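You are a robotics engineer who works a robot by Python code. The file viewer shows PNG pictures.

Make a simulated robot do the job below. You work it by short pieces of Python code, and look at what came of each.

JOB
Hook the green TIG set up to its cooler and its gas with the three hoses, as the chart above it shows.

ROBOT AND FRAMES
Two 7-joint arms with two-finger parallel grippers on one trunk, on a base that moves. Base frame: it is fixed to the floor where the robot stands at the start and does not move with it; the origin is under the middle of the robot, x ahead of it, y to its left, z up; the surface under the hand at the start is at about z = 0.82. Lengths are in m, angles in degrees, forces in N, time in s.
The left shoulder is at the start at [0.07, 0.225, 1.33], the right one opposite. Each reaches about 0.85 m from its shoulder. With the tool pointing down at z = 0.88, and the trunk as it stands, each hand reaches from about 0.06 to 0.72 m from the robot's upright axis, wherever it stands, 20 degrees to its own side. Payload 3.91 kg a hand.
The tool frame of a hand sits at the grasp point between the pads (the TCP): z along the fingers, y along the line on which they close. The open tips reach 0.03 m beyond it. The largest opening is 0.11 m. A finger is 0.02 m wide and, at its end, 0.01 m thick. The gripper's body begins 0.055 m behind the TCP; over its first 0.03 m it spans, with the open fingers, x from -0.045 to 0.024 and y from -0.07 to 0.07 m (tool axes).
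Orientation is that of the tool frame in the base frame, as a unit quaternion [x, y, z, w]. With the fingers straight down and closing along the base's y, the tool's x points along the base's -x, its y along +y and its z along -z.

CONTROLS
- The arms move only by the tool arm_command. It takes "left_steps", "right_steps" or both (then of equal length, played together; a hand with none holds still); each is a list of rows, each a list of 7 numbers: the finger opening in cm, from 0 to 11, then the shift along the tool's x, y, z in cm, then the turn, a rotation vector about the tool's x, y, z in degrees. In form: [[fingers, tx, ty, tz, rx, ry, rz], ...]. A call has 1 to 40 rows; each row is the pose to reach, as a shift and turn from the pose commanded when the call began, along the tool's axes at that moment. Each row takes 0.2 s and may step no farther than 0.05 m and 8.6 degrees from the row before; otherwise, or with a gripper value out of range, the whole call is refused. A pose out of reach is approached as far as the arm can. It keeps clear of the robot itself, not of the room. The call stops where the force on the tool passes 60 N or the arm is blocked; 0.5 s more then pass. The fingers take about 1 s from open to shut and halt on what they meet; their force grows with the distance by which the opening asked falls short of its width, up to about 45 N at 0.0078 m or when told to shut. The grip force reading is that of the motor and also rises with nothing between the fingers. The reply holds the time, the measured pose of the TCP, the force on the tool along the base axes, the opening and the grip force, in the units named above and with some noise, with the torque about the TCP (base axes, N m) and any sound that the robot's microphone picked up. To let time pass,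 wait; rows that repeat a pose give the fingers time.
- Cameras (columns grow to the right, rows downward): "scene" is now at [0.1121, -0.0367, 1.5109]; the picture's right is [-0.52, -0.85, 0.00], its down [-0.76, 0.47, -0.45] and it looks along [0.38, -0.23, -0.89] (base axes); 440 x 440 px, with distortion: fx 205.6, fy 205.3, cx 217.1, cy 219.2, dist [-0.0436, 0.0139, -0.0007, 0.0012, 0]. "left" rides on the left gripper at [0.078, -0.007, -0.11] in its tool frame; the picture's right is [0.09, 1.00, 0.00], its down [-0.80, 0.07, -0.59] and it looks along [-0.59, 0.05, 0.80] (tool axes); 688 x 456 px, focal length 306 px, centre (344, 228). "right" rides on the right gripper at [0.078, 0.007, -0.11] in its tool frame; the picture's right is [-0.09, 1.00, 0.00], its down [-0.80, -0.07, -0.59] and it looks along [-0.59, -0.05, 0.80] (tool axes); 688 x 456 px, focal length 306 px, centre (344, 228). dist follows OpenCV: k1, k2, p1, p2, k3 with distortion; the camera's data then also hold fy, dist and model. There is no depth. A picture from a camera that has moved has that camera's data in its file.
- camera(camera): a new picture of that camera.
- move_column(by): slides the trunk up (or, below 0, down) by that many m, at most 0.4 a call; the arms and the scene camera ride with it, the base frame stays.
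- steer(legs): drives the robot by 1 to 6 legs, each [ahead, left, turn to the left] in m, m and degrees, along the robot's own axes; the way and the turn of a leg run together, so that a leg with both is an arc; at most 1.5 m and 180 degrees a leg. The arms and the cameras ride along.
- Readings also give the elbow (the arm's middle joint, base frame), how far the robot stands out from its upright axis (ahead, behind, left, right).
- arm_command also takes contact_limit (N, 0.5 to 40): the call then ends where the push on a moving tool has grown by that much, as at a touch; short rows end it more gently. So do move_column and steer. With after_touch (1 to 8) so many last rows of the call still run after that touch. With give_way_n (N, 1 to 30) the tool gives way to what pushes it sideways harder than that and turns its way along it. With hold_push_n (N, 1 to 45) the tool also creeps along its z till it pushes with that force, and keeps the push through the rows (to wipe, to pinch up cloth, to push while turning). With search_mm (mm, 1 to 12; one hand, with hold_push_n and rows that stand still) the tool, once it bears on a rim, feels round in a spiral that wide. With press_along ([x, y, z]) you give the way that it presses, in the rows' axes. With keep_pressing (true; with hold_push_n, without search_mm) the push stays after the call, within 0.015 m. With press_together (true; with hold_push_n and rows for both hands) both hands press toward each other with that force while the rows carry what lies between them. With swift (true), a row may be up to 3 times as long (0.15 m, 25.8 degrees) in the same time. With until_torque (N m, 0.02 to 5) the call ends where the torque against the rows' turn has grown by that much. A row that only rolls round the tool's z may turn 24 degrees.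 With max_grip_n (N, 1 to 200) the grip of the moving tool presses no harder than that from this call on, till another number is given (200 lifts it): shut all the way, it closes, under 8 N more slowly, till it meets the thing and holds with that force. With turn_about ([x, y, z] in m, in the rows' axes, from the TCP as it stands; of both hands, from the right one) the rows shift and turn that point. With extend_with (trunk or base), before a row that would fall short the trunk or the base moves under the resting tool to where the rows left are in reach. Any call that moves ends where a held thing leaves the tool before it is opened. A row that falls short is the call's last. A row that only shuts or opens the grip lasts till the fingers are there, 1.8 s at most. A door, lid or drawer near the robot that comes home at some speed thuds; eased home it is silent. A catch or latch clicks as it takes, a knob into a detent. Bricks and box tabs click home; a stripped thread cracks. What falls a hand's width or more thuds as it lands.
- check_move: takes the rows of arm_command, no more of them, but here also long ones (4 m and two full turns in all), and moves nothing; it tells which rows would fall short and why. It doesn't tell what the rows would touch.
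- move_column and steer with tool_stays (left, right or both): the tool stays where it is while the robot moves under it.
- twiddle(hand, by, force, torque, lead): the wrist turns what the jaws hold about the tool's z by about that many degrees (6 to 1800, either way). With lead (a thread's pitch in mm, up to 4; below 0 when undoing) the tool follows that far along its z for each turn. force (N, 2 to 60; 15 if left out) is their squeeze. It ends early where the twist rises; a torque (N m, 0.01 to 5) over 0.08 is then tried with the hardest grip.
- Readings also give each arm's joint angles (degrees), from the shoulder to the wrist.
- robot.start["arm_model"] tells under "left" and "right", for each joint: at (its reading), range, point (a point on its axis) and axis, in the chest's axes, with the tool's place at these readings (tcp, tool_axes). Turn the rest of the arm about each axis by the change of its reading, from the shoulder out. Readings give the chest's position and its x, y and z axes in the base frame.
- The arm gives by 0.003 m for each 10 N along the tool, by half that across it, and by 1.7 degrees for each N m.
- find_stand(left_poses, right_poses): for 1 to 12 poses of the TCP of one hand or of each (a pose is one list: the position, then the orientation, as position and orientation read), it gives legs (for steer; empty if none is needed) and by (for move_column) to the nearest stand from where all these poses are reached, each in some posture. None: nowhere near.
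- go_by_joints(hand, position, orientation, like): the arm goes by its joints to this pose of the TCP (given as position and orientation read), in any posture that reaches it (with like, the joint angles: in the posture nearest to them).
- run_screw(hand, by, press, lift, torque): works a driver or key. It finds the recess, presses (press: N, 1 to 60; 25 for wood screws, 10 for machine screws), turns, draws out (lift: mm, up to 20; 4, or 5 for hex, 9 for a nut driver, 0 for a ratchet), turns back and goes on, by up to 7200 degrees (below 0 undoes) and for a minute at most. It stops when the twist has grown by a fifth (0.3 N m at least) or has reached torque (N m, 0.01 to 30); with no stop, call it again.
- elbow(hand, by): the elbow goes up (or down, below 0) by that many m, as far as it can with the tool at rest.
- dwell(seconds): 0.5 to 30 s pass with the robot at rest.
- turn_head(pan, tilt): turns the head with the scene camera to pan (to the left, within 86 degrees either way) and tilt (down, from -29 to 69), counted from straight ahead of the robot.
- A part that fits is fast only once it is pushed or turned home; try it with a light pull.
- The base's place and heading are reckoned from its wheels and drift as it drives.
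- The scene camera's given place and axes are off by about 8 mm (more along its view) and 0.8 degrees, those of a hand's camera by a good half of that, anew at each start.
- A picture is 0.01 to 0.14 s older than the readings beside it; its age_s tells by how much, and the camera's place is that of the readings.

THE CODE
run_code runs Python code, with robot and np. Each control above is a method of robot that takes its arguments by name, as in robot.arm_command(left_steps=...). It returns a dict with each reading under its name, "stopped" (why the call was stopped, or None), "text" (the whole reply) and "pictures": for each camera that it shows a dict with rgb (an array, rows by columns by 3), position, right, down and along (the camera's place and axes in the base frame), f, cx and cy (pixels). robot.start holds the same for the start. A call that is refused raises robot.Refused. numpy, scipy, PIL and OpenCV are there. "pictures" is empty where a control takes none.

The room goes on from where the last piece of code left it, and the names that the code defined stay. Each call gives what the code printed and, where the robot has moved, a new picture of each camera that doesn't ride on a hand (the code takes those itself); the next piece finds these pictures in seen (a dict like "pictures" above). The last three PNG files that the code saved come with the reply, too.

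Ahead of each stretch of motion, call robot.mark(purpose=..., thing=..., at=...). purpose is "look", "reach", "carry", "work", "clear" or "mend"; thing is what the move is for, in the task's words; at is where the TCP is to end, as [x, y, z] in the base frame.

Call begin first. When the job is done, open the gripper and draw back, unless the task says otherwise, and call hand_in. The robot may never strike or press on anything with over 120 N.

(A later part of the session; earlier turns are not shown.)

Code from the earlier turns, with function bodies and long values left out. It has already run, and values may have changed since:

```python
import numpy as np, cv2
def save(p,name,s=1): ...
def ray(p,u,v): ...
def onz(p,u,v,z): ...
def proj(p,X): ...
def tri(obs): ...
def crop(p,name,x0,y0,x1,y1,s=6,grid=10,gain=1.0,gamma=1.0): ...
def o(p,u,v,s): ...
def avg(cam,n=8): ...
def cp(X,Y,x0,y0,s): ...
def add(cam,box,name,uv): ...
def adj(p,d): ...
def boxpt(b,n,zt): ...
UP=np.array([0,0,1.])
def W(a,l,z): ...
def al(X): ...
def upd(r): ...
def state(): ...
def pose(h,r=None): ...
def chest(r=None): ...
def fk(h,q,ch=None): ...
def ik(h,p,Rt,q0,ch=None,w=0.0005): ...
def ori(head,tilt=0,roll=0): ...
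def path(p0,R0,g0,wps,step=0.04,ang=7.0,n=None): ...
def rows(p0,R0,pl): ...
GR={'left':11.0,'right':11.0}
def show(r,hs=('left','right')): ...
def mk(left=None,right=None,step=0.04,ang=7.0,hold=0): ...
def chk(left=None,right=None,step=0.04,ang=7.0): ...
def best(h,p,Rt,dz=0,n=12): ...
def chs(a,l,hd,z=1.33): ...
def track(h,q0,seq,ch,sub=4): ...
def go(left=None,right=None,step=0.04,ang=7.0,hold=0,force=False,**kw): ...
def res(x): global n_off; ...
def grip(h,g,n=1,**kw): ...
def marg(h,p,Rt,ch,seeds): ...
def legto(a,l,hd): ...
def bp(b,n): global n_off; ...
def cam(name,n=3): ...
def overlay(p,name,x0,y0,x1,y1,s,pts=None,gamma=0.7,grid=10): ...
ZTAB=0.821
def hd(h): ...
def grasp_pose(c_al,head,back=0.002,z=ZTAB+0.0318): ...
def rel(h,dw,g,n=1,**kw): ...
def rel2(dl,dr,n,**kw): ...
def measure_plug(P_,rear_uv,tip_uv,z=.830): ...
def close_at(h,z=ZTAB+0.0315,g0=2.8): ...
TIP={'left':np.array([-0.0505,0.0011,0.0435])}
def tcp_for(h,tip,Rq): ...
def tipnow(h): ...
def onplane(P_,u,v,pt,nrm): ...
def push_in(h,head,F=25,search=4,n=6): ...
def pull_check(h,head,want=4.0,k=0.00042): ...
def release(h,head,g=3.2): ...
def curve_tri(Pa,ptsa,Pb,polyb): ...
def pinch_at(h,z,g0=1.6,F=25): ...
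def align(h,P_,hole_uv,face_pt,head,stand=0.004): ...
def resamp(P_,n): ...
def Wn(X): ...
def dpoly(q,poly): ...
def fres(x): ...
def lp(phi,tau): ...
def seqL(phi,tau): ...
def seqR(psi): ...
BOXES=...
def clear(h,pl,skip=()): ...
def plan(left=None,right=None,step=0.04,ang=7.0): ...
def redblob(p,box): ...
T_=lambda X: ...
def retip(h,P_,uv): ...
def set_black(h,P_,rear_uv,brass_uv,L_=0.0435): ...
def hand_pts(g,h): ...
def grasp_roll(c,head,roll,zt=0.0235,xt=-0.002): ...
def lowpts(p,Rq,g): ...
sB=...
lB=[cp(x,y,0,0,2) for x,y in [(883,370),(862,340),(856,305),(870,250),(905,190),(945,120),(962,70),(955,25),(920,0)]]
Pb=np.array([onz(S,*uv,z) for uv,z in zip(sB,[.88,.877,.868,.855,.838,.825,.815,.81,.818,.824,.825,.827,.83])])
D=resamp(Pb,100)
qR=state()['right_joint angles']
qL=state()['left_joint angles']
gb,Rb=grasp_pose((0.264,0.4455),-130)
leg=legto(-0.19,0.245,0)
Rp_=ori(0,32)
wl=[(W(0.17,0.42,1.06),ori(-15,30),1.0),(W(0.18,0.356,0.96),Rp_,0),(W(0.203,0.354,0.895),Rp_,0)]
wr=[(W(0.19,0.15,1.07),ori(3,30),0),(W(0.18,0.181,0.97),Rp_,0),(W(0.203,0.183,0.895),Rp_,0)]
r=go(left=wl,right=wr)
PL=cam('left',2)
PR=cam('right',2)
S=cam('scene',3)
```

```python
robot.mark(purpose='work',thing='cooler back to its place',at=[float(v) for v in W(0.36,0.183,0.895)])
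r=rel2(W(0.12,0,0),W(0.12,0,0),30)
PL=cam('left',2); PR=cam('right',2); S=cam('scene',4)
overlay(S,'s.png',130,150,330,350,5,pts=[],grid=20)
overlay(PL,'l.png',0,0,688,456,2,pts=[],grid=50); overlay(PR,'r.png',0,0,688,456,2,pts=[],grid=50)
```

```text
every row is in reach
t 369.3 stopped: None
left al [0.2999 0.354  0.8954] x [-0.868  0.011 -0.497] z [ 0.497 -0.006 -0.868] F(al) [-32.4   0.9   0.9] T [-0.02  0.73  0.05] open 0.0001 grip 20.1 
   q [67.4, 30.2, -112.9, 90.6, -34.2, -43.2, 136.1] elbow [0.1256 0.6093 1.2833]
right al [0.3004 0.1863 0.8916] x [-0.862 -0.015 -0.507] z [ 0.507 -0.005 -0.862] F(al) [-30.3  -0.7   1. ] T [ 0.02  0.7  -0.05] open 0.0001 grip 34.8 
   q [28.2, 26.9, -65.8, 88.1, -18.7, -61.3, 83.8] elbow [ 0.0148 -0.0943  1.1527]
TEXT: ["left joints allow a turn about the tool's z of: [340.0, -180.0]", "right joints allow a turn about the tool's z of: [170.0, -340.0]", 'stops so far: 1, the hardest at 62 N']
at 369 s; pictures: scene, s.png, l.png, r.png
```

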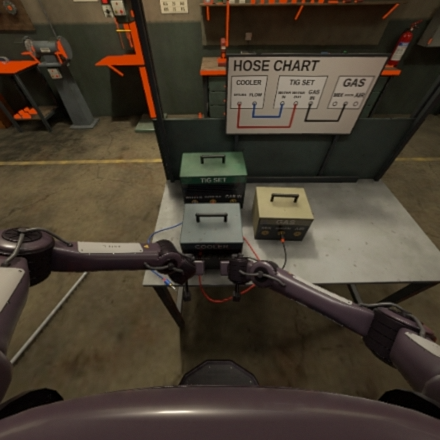

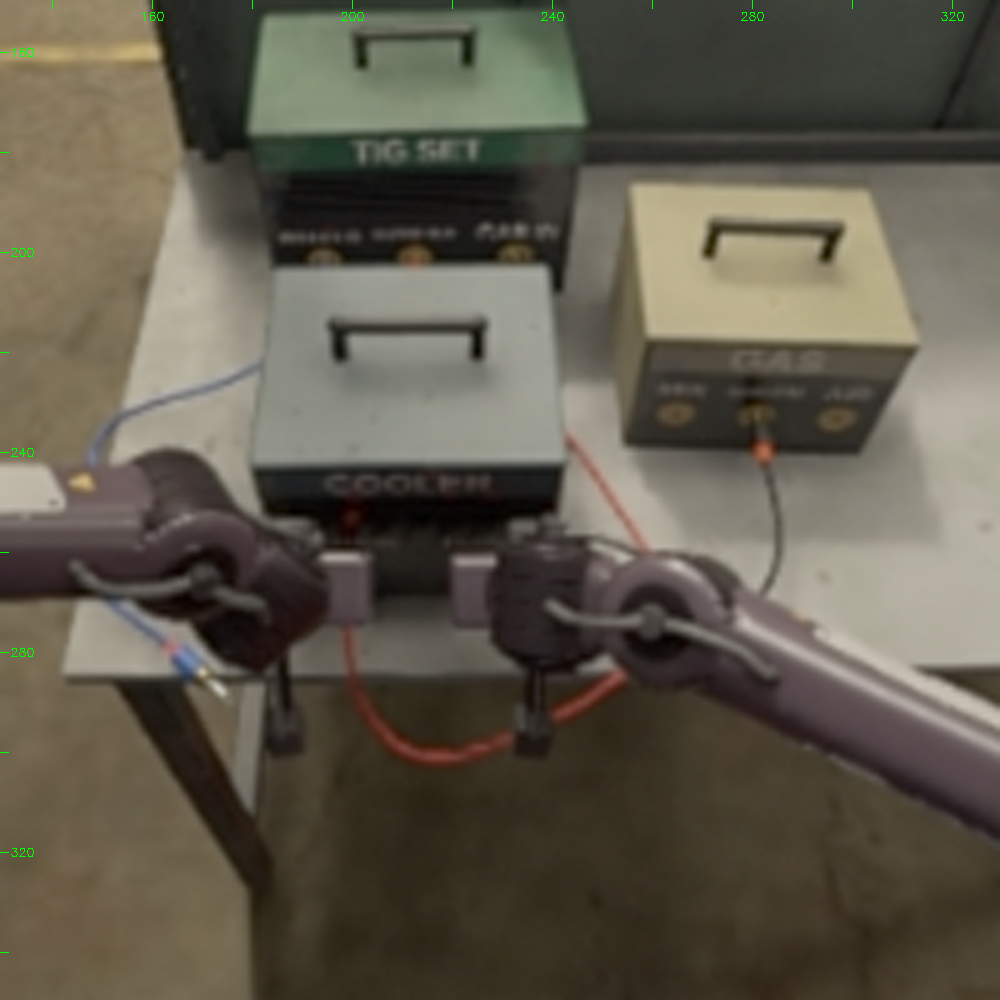

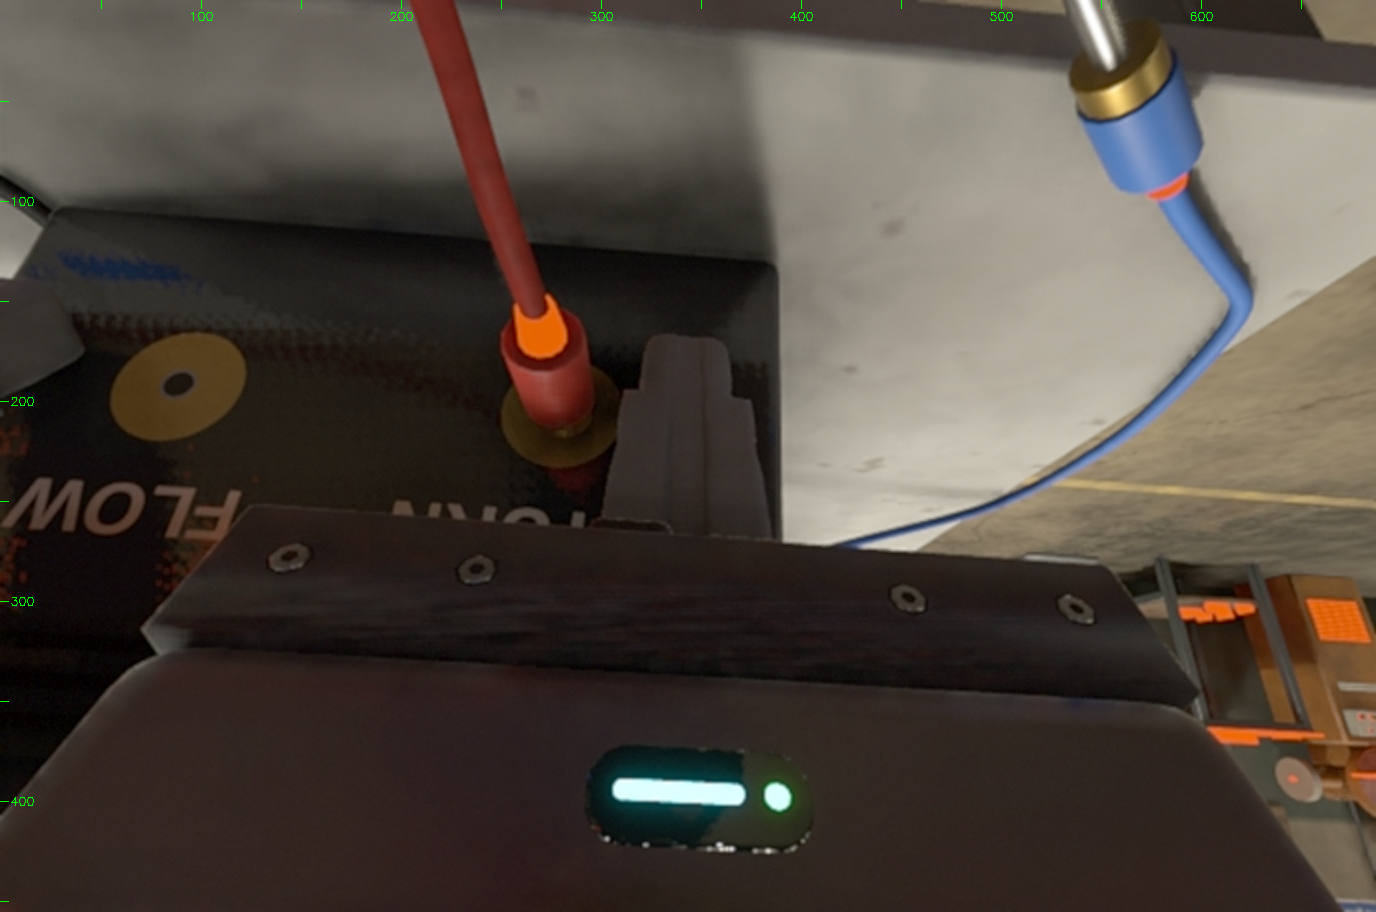

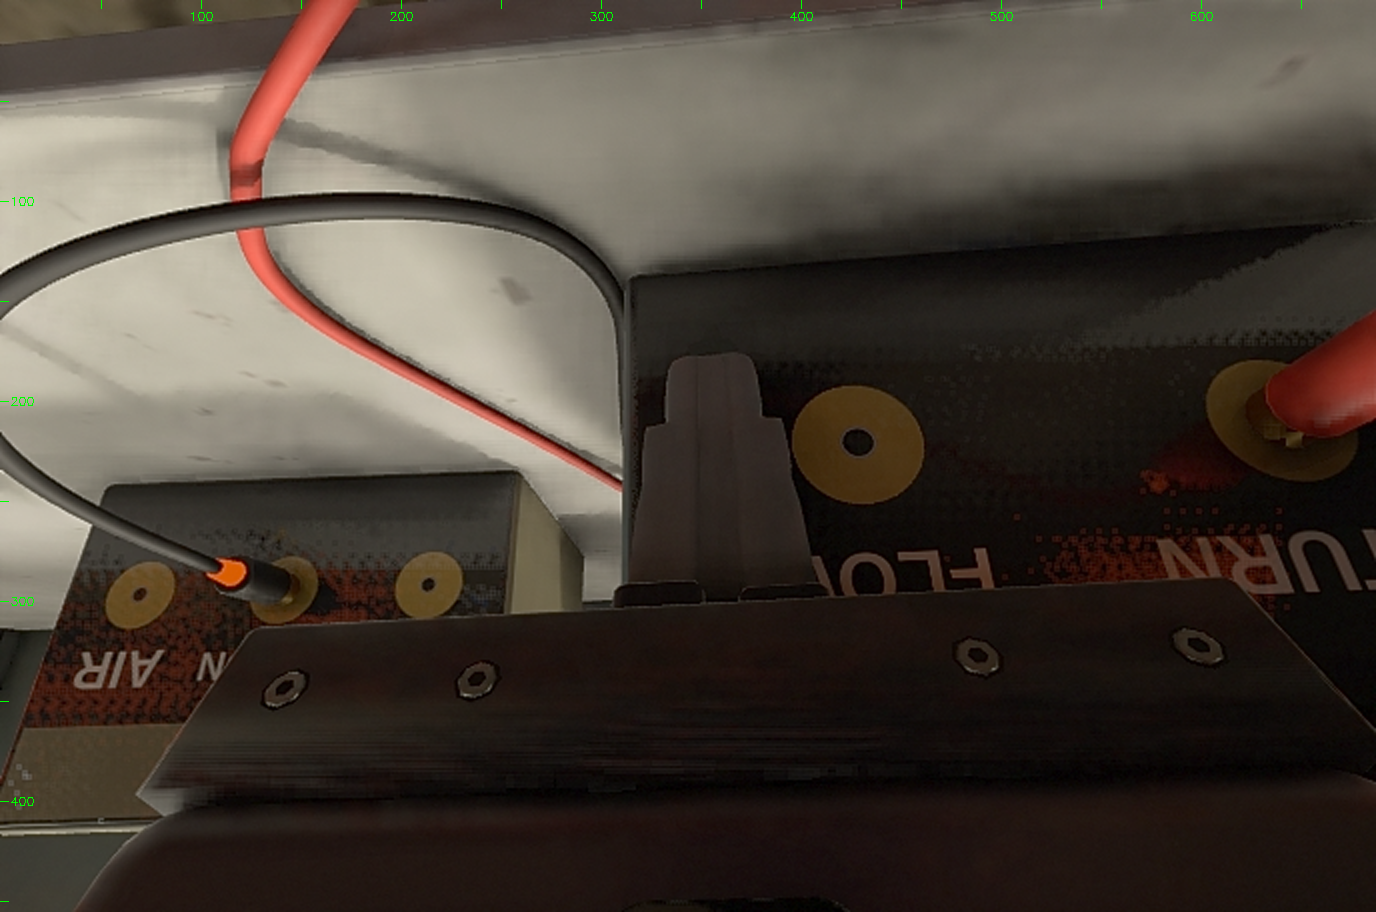

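```python
r=rel2(W(0.057,0,0),W(0.057,0,0),15)
PR=cam('right',2); PL=cam('left',2)
overlay(PL,'l.png',0,0,688,456,2,pts=[],grid=50); overlay(PR,'r.png',0,0,688,456,2,pts=[],grid=50)
for h in ('left','right'):
    p,Rq=pose(h); print(h,al(p+Rq.apply([-0.01,0,0.03])))
```

```text
every row is in reach
t 372.9 stopped: None
left al [0.3564 0.355  0.8972] x [-0.867  0.011 -0.498] z [ 0.497 -0.008 -0.867] F(al) [-29.6   0.2  -0.4] T [-0.    0.59 -0.01] open 0.0001 grip 20.4 
   q [68.7, 25.5, -111.7, 78.8, -34.4, -35.3, 133.3] elbow [0.1386 0.5864 1.2876]
right al [0.3582 0.1854 0.8942] x [-0.861 -0.014 -0.508] z [ 0.509 -0.003 -0.861] F(al) [-29.6   0.2   1.4] T [ 0.01  0.59 -0.02] open 0.0001 grip 34.6 
   q [33.2, 21.2, -62.6, 76.0, -22.4, -56.4, 81.9] elbow [ 0.0436 -0.0672  1.1625]
TEXT: ["left joints allow a turn about the tool's z of: [330.0, -180.0]", "right joints allow a turn about the tool's z of: [150.0, -340.0]", 'stops so far: 1, the hardest at 62 N']
left [0.38   0.3547 0.8762]
right [0.3821 0.1854 0.8735]
at 373 s; pictures: scene, l.png, r.png
```

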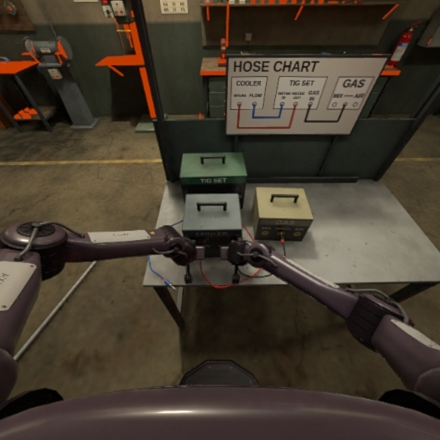

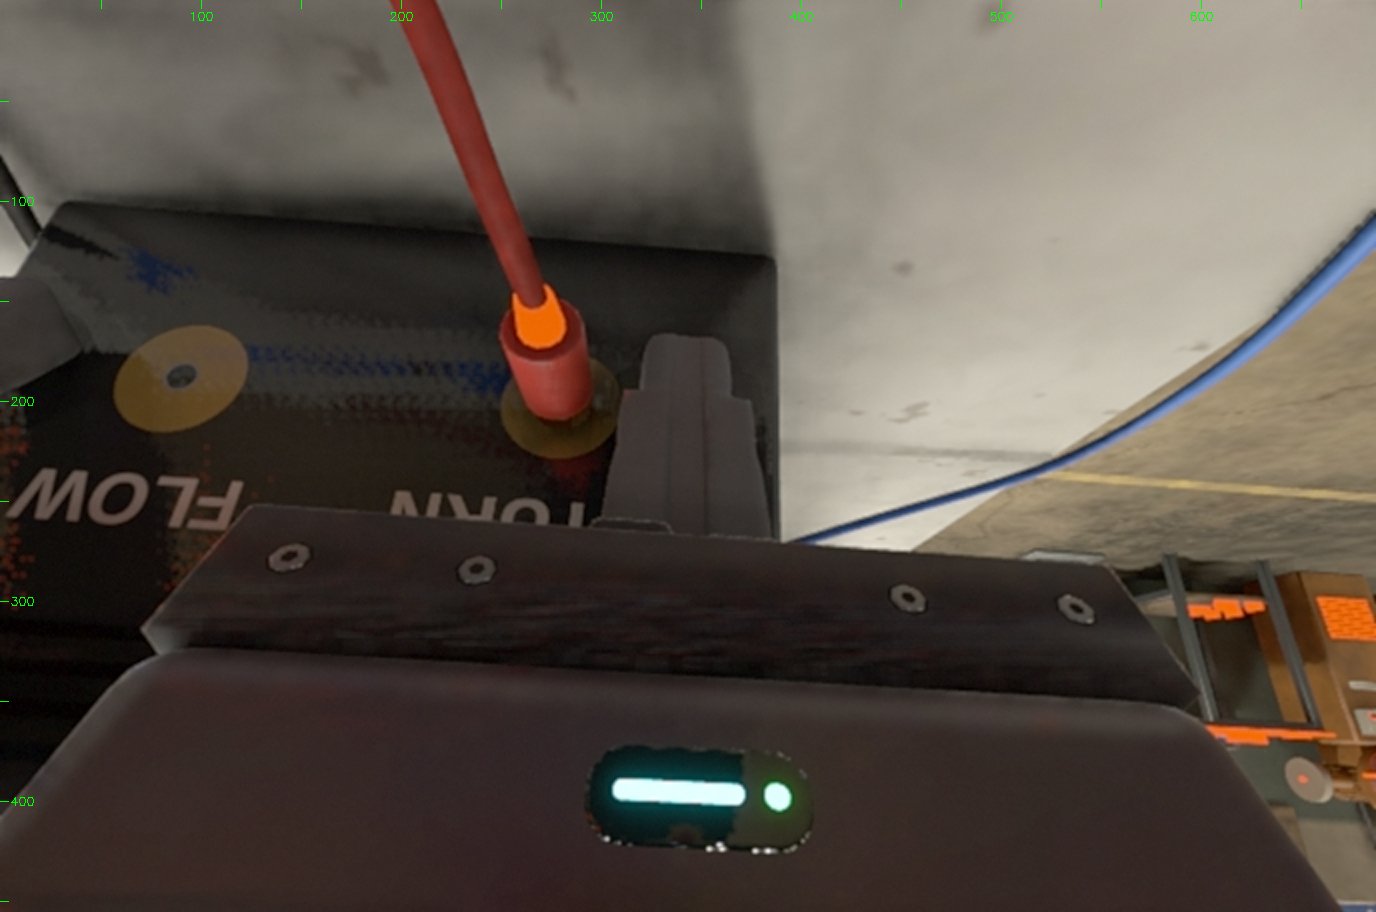

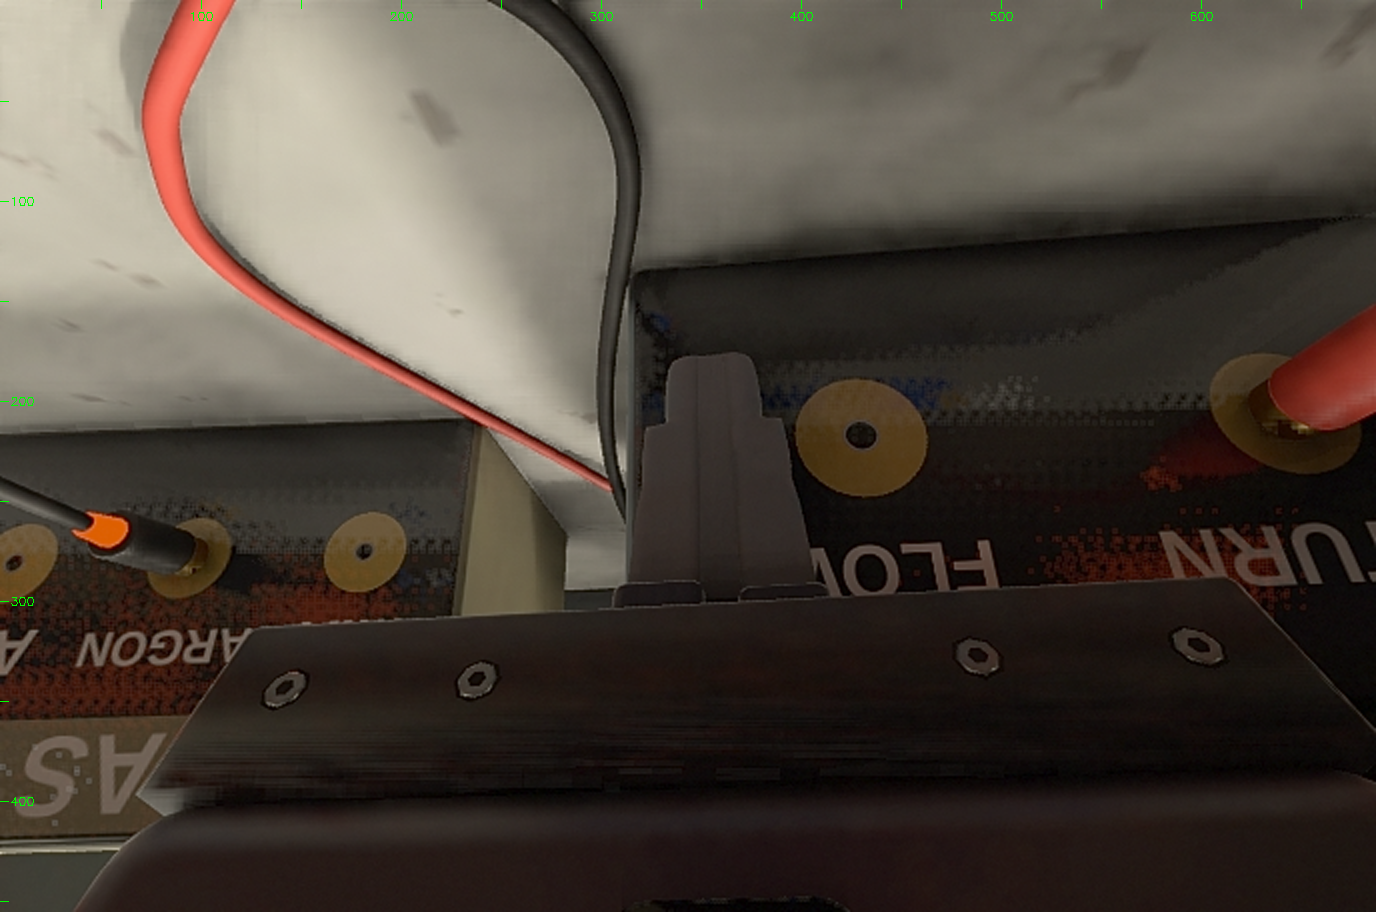

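```python
BOXES['cooler']=[0.381,0.569,0.16,0.379,0.82,1.015]; BOXES['chandle']=[0.464,0.486,0.21,0.335,1.0,1.062]
S=cam('scene',5); overlay(S,'s.png',140,240,220,320,10,pts=[W(0.273,0.456,0.83),W(0.233,0.408,0.83)],grid=10)
CMD={'left':(W(0.203+0.177,0.354,0.896),Rp_),'right':(W(0.202+0.177,0.184,0.895),Rp_)}
def mk_from(CMD,left,right,step=0.04,ang=7.0):
    d={'left':left,'right':right}; pl={h:path(*CMD[h],GR[h],w,step,ang) for h,w in d.items()}; N=max(len(v) for v in pl.values())
    pl={h:(pl[h] if len(pl[h])==N else path(*CMD[h],GR[h],d[h],step,ang,n=N)) for h in d}
    return {h+'_steps':rows(*CMD[h],pl[h]) for h in d},pl
gb,Rb=grasp_pose((0.264,0.4455),-130)
wl=[(W(0.325,0.356,0.91),Rp_,0),(W(0.285,0.42,0.96),ori(-50,24),2.0),(gb-0.06*Rb.apply([0,0,1]),Rb,3.4)]
for tgtR in [(W(0.55,0.10,1.13),ori(60,25)),(W(0.53,0.09,1.13),ori(55,25))]:
    wr=[(W(0.325,0.182,0.91),Rp_,0),(W(0.33,0.10,1.07),ori(20,28),2.0),(*tgtR,4.5)]
    a_,pl=mk_from(CMD,wl,wr); print(len(pl['left']),robot.check_move(**a_)['text'],clear('left',pl['left'][3:]),clear('right',pl['right'][3:]))
```

```text
23 every row is in reach {'cooler': (0.046, 0, 0), 'table': (0.056, 19, 3)} {'cooler': (0.031, 0, 6)}
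23 every row is in reach {'cooler': (0.046, 0, 0), 'table': (0.056, 19, 3)} {'cooler': (0.031, 2, 6)}
at 373 s; pictures: scene, s.png
```

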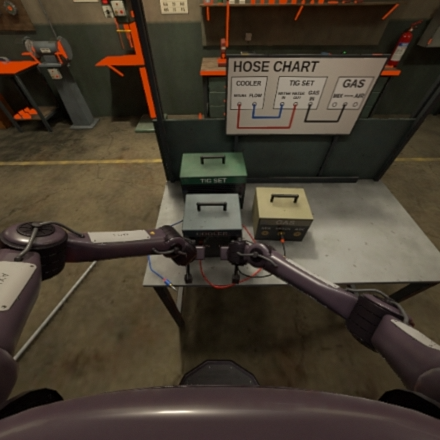

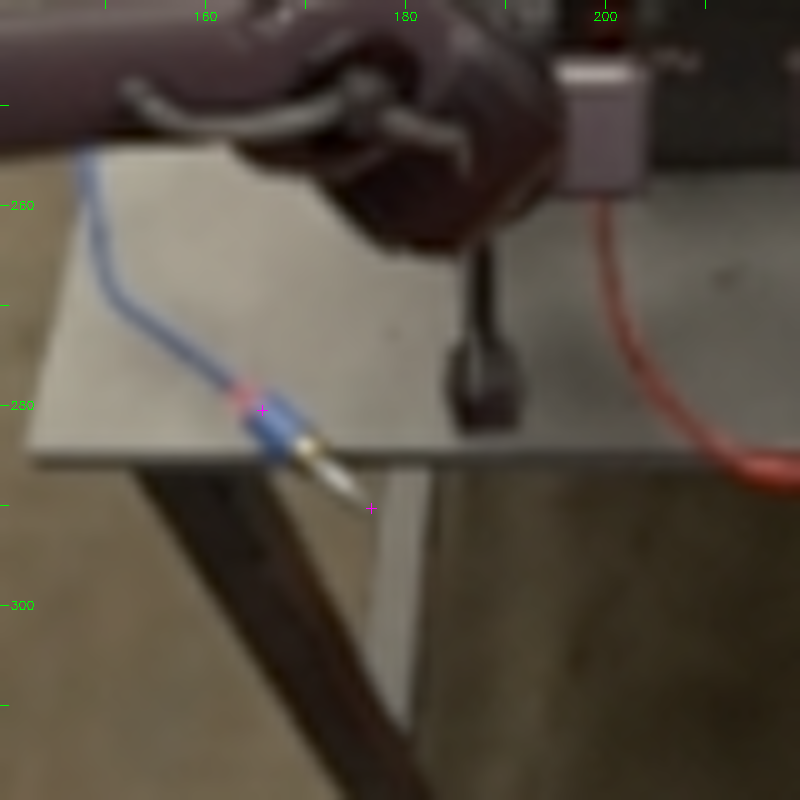

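```python
wr=[(W(0.325,0.182,0.91),Rp_,0),(W(0.33,0.10,1.07),ori(20,28),2.0),(W(0.55,0.10,1.13),ori(60,25),4.5)]
a_,pl=mk_from(CMD,wl,wr)
robot.mark(purpose='reach',thing='blue hose plug',at=[float(v) for v in gb])
r=upd(robot.arm_command(**a_)); GR['left']=3.4; GR['right']=4.5; show(r)
PR=cam('right',3); PL=cam('left',3); S=cam('scene',3)
overlay(PR,'r.png',0,0,688,456,2,pts=[],grid=50); overlay(PL,'l.png',0,0,688,456,2,pts=[],grid=50)
```

```text
t 380.1 stopped: None
left al [0.2835 0.4711 0.9112] x [ 0.595  0.71  -0.376] z [-0.236 -0.293 -0.927] F(al) [0.8 0.3 0. ] T [-0.01  0.02  0.01] open 0.0336 grip 0.1 
   q [82.6, 35.6, -126.6, 72.6, -47.8, 27.3, 1.5] elbow [0.1306 0.6389 1.3518]
right al [0.5502 0.1006 1.1329] x [-0.455 -0.782 -0.426] z [ 0.218  0.366 -0.905] F(al) [ 0.5  0.5 -0.3] T [ 0.02 -0.02 -0.01] open 0.0438 grip 0.0 
   q [91.6, 3.7, -121.0, 16.6, -56.2, 45.1, 60.8] elbow [0.1792 0.0217 1.3934]
TEXT: ["left joints allow a turn about the tool's z of: [180.0, -190.0]", "right joints allow a turn about the tool's z of: [110.0, -270.0]", 'stops so far: 1, the hardest at 62 N']
at 380 s; pictures: scene, r.png, l.png
```

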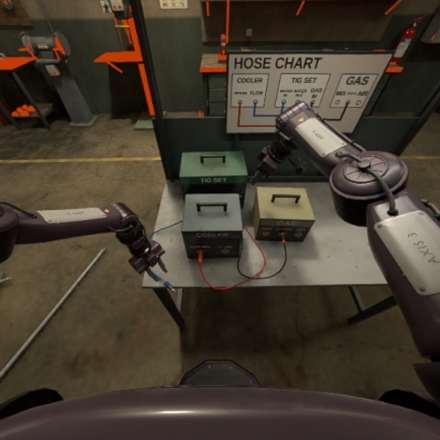

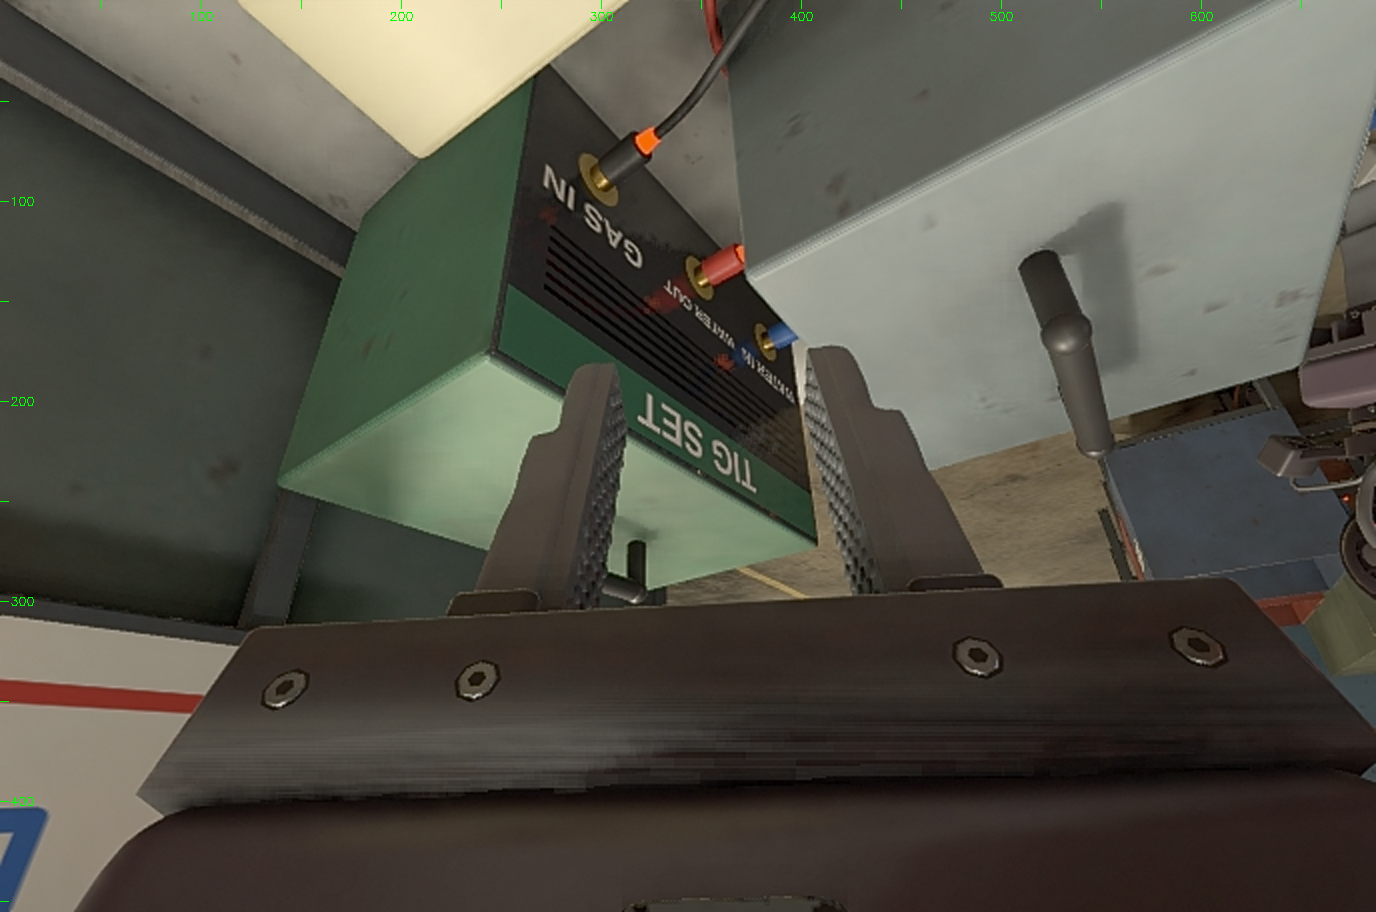

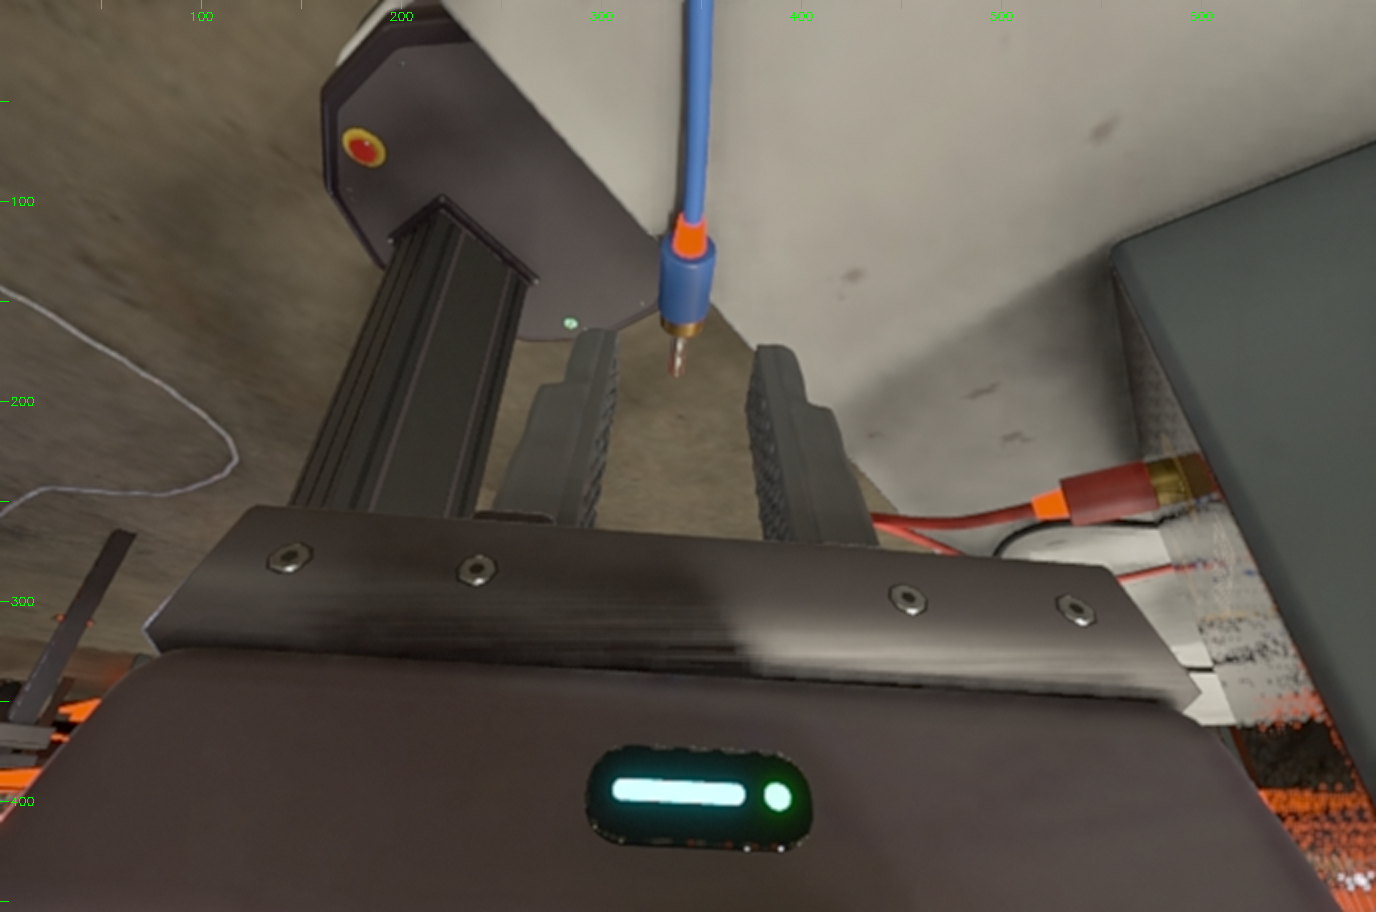

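```python
PRtig=PR
overlay(PL,'l.png',300,90,390,200,9,pts=[],grid=10)
rear,head=measure_plug(PL,cp(689,249,0,0,2),cp(676,372,0,0,2))
```

```text
rear [0.2718 0.4555 0.83  ] tip [0.232  0.4079 0.83  ] len 0.062 head -129.9
at 380 s; pictures: l.png
```

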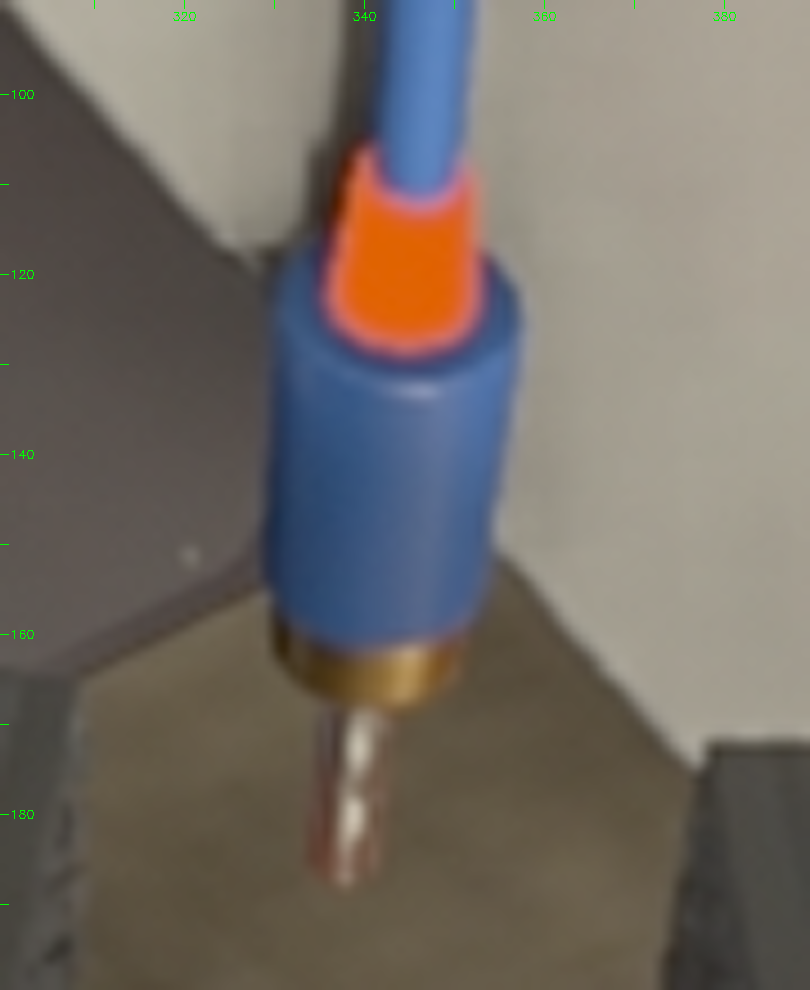

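```python
rear,head=measure_plug(PL,cp(400,312,300,90,9),cp(342,868,300,90,9))
gp,Rg=grasp_pose(al(rear+0.014*hd(head)),head); gp=gp+0.001*Rg.apply([0,1,0])
r=go(left=[(gp+0.004*UP,Rg,3.4)],step=0.02)
PL=cam('left',2); overlay(PL,'l0.png',280,130,410,270,6,pts=[],grid=10)
print(al(gp))
```

```text
rear [0.2717 0.4556 0.83  ] tip [0.2317 0.4078 0.83  ] len 0.0624 head -129.8
t 381.4 stopped: None
left al [0.2717 0.4536 0.8577] x [ 0.594  0.713 -0.372] z [-0.239 -0.285 -0.928] F(al) [ 0.1 -0.4 -0.8] T [-0.    0.01  0.02] open 0.0336 grip 0.0 
   q [74.7, 30.4, -126.0, 66.0, -43.8, 25.5, 2.1] elbow [0.1319 0.6123 1.3128]
TEXT: ["left joints allow a turn about the tool's z of: [190.0, -200.0]", 'stops so far: 1, the hardest at 62 N']
[0.2707 0.4529 0.8528]
at 381 s; pictures: scene, l0.png
```

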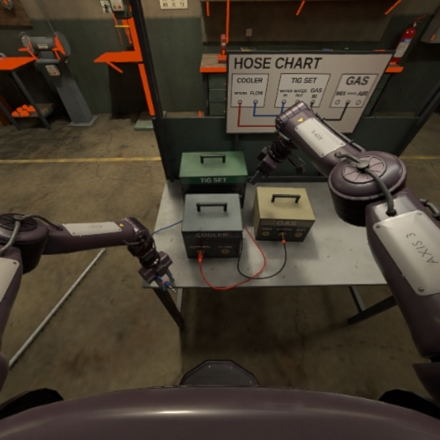

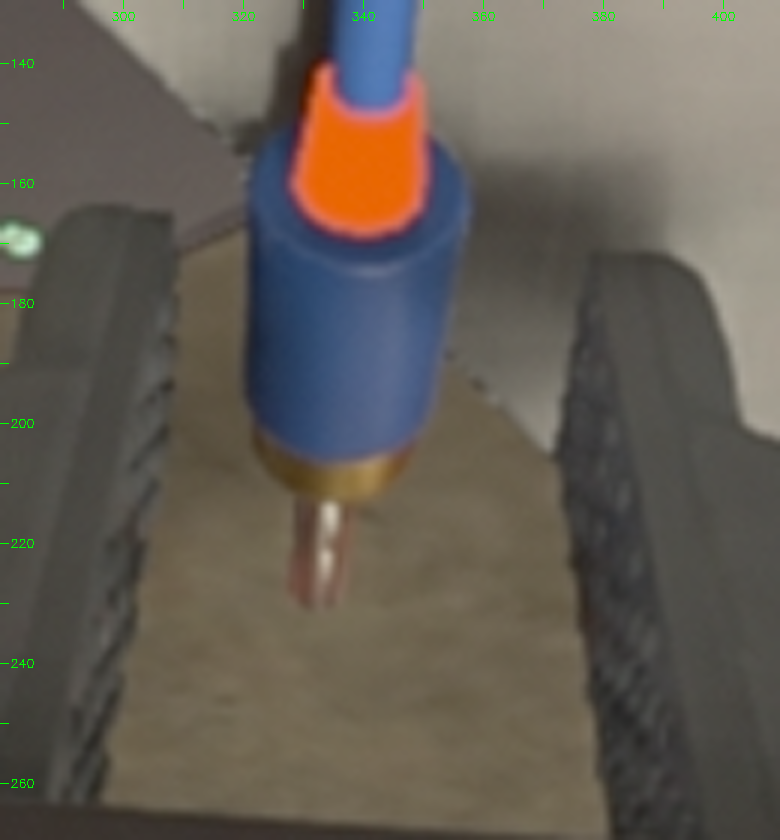

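```python
r=close_at('left',z=ZTAB+0.0318,g0=3.4)
PL=cam('left',3); overlay(PL,'l.png',290,130,390,260,8,pts=[],grid=10)
S=cam('scene',5); overlay(S,'s.png',130,170,310,320,6,pts=[],grid=20)
```

```text
t 382.5 stopped: None
left al [0.2705 0.4525 0.8535] x [ 0.594  0.713 -0.372] z [-0.239 -0.285 -0.928] F(al) [-0.2 -0.8 -0.3] T [ 0.01 -0.01  0.01] open 0.0166 grip 45.1 
   q [74.1, 29.9, -126.1, 65.0, -43.5, 25.7, 1.9] elbow [0.1353 0.6116 1.3116]
TEXT: ["left joints allow a turn about the tool's z of: [190.0, -200.0]", 'stops so far: 1, the hardest at 62 N']
at 383 s; pictures: scene, l.png, s.png
```

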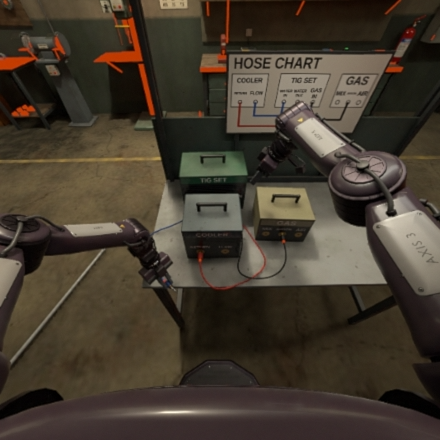

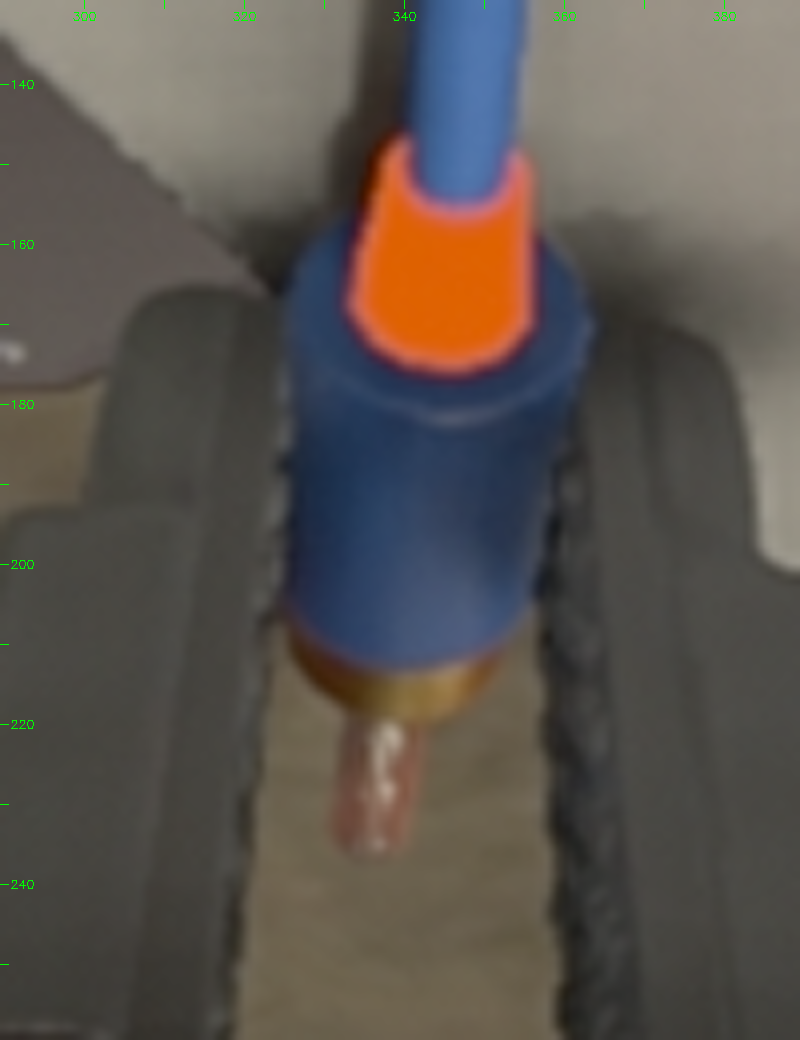

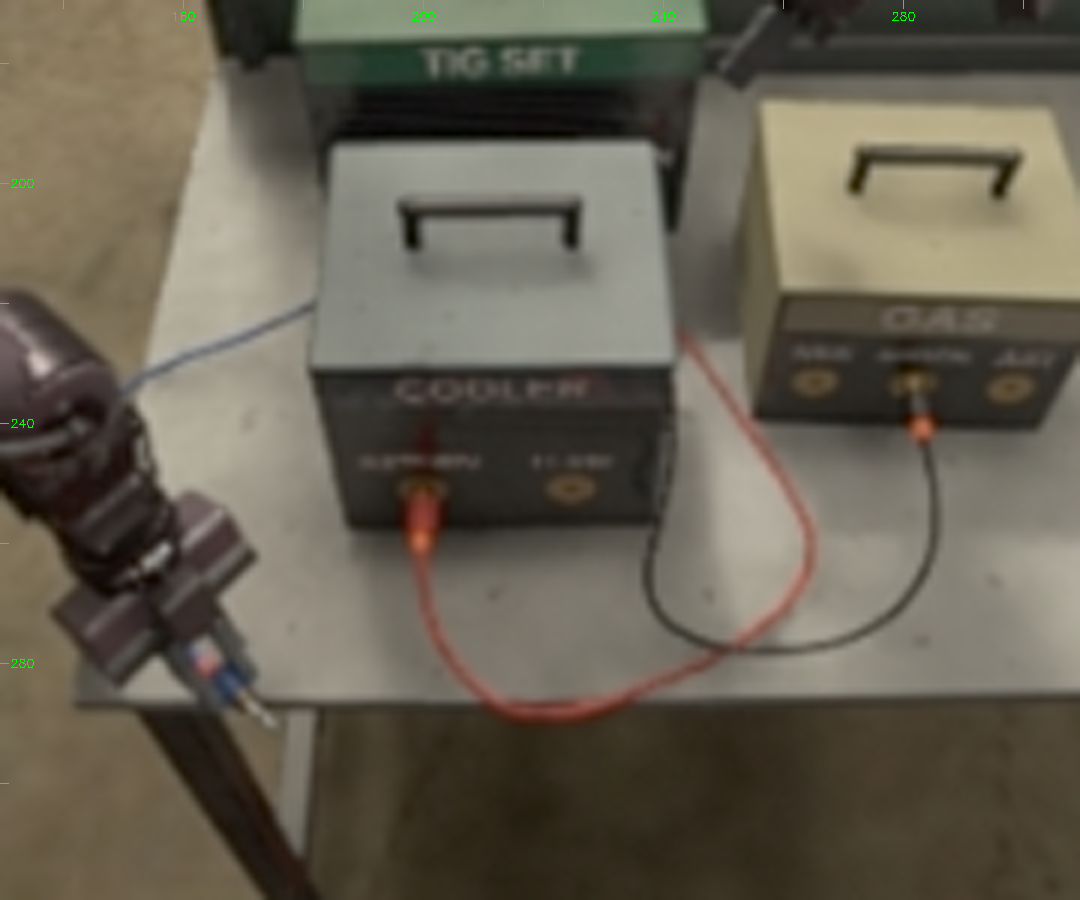

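```python
p,Rq=pose('left'); tp=onz(PL,*cp(371,838,290,130,8),0.830); re=onz(PL,*cp(441,312,290,130,8),0.830); TIP['left']=Rq.inv().apply(tp-p); print(TIP['left'],np.linalg.norm(tp-re))
Ri=ori(0.3,22); tgt=tcp_for('left',W(0.367,0.219,0.884),Ri); print(al(tgt))
robot.mark(purpose='carry',thing='blue hose plug to cooler FLOW',at=[float(v) for v in tgt])
wl=[(W(0.275,0.43,0.915),ori(-120,22),0),(W(0.285,0.33,0.95),ori(-80,22),0),(W(0.295,0.245,0.935),ori(-30,22),0),(tgt,Ri,0)]
plan(left=wl,step=0.02,ang=6)
```

```text
[-0.0436  0.0021  0.0428] 0.06209478279779782
[0.3106 0.2166 0.9073]
26 rows; every row is in reach
left {'cooler': (0.026, 11, 20), 'table': (0.007, 0, 3)}
at 383 s; pictures: scene
```

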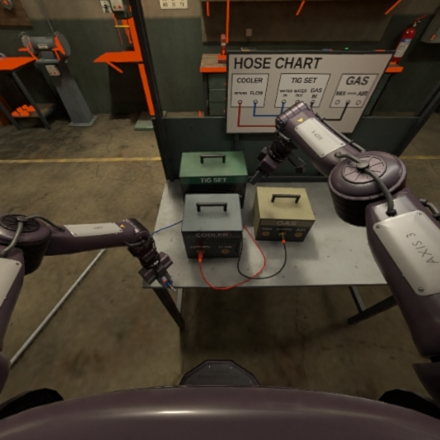

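```python
r=go(left=wl,step=0.02,ang=6)
PL=cam('left',3); S=cam('scene',3)
overlay(S,'s.png',130,170,310,320,6,pts=[],grid=20)
overlay(PL,'l.png',0,0,688,456,2,pts=[tipnow('left')],grid=50)
overlay(PL,'l2.png',290,160,390,280,8,pts=[tipnow('left')],grid=10)
```

```text
t 388.2 stopped: None
left al [0.3087 0.2172 0.9066] x [-0.929  0.001 -0.369] z [ 0.369 -0.001 -0.929] F(al) [-0.1  0.6 -0.4] T [ 0.   -0.03 -0.03] open 0.0167 grip 44.6 
   q [55.2, 8.9, -88.2, 71.6, -56.2, -48.6, 136.3] elbow [0.124  0.5021 1.2243]
TEXT: ["left joints allow a turn about the tool's z of: [360.0, -160.0]", 'stops so far: 1, the hardest at 62 N']
at 389 s; pictures: scene, s.png, l.png, l2.png
```

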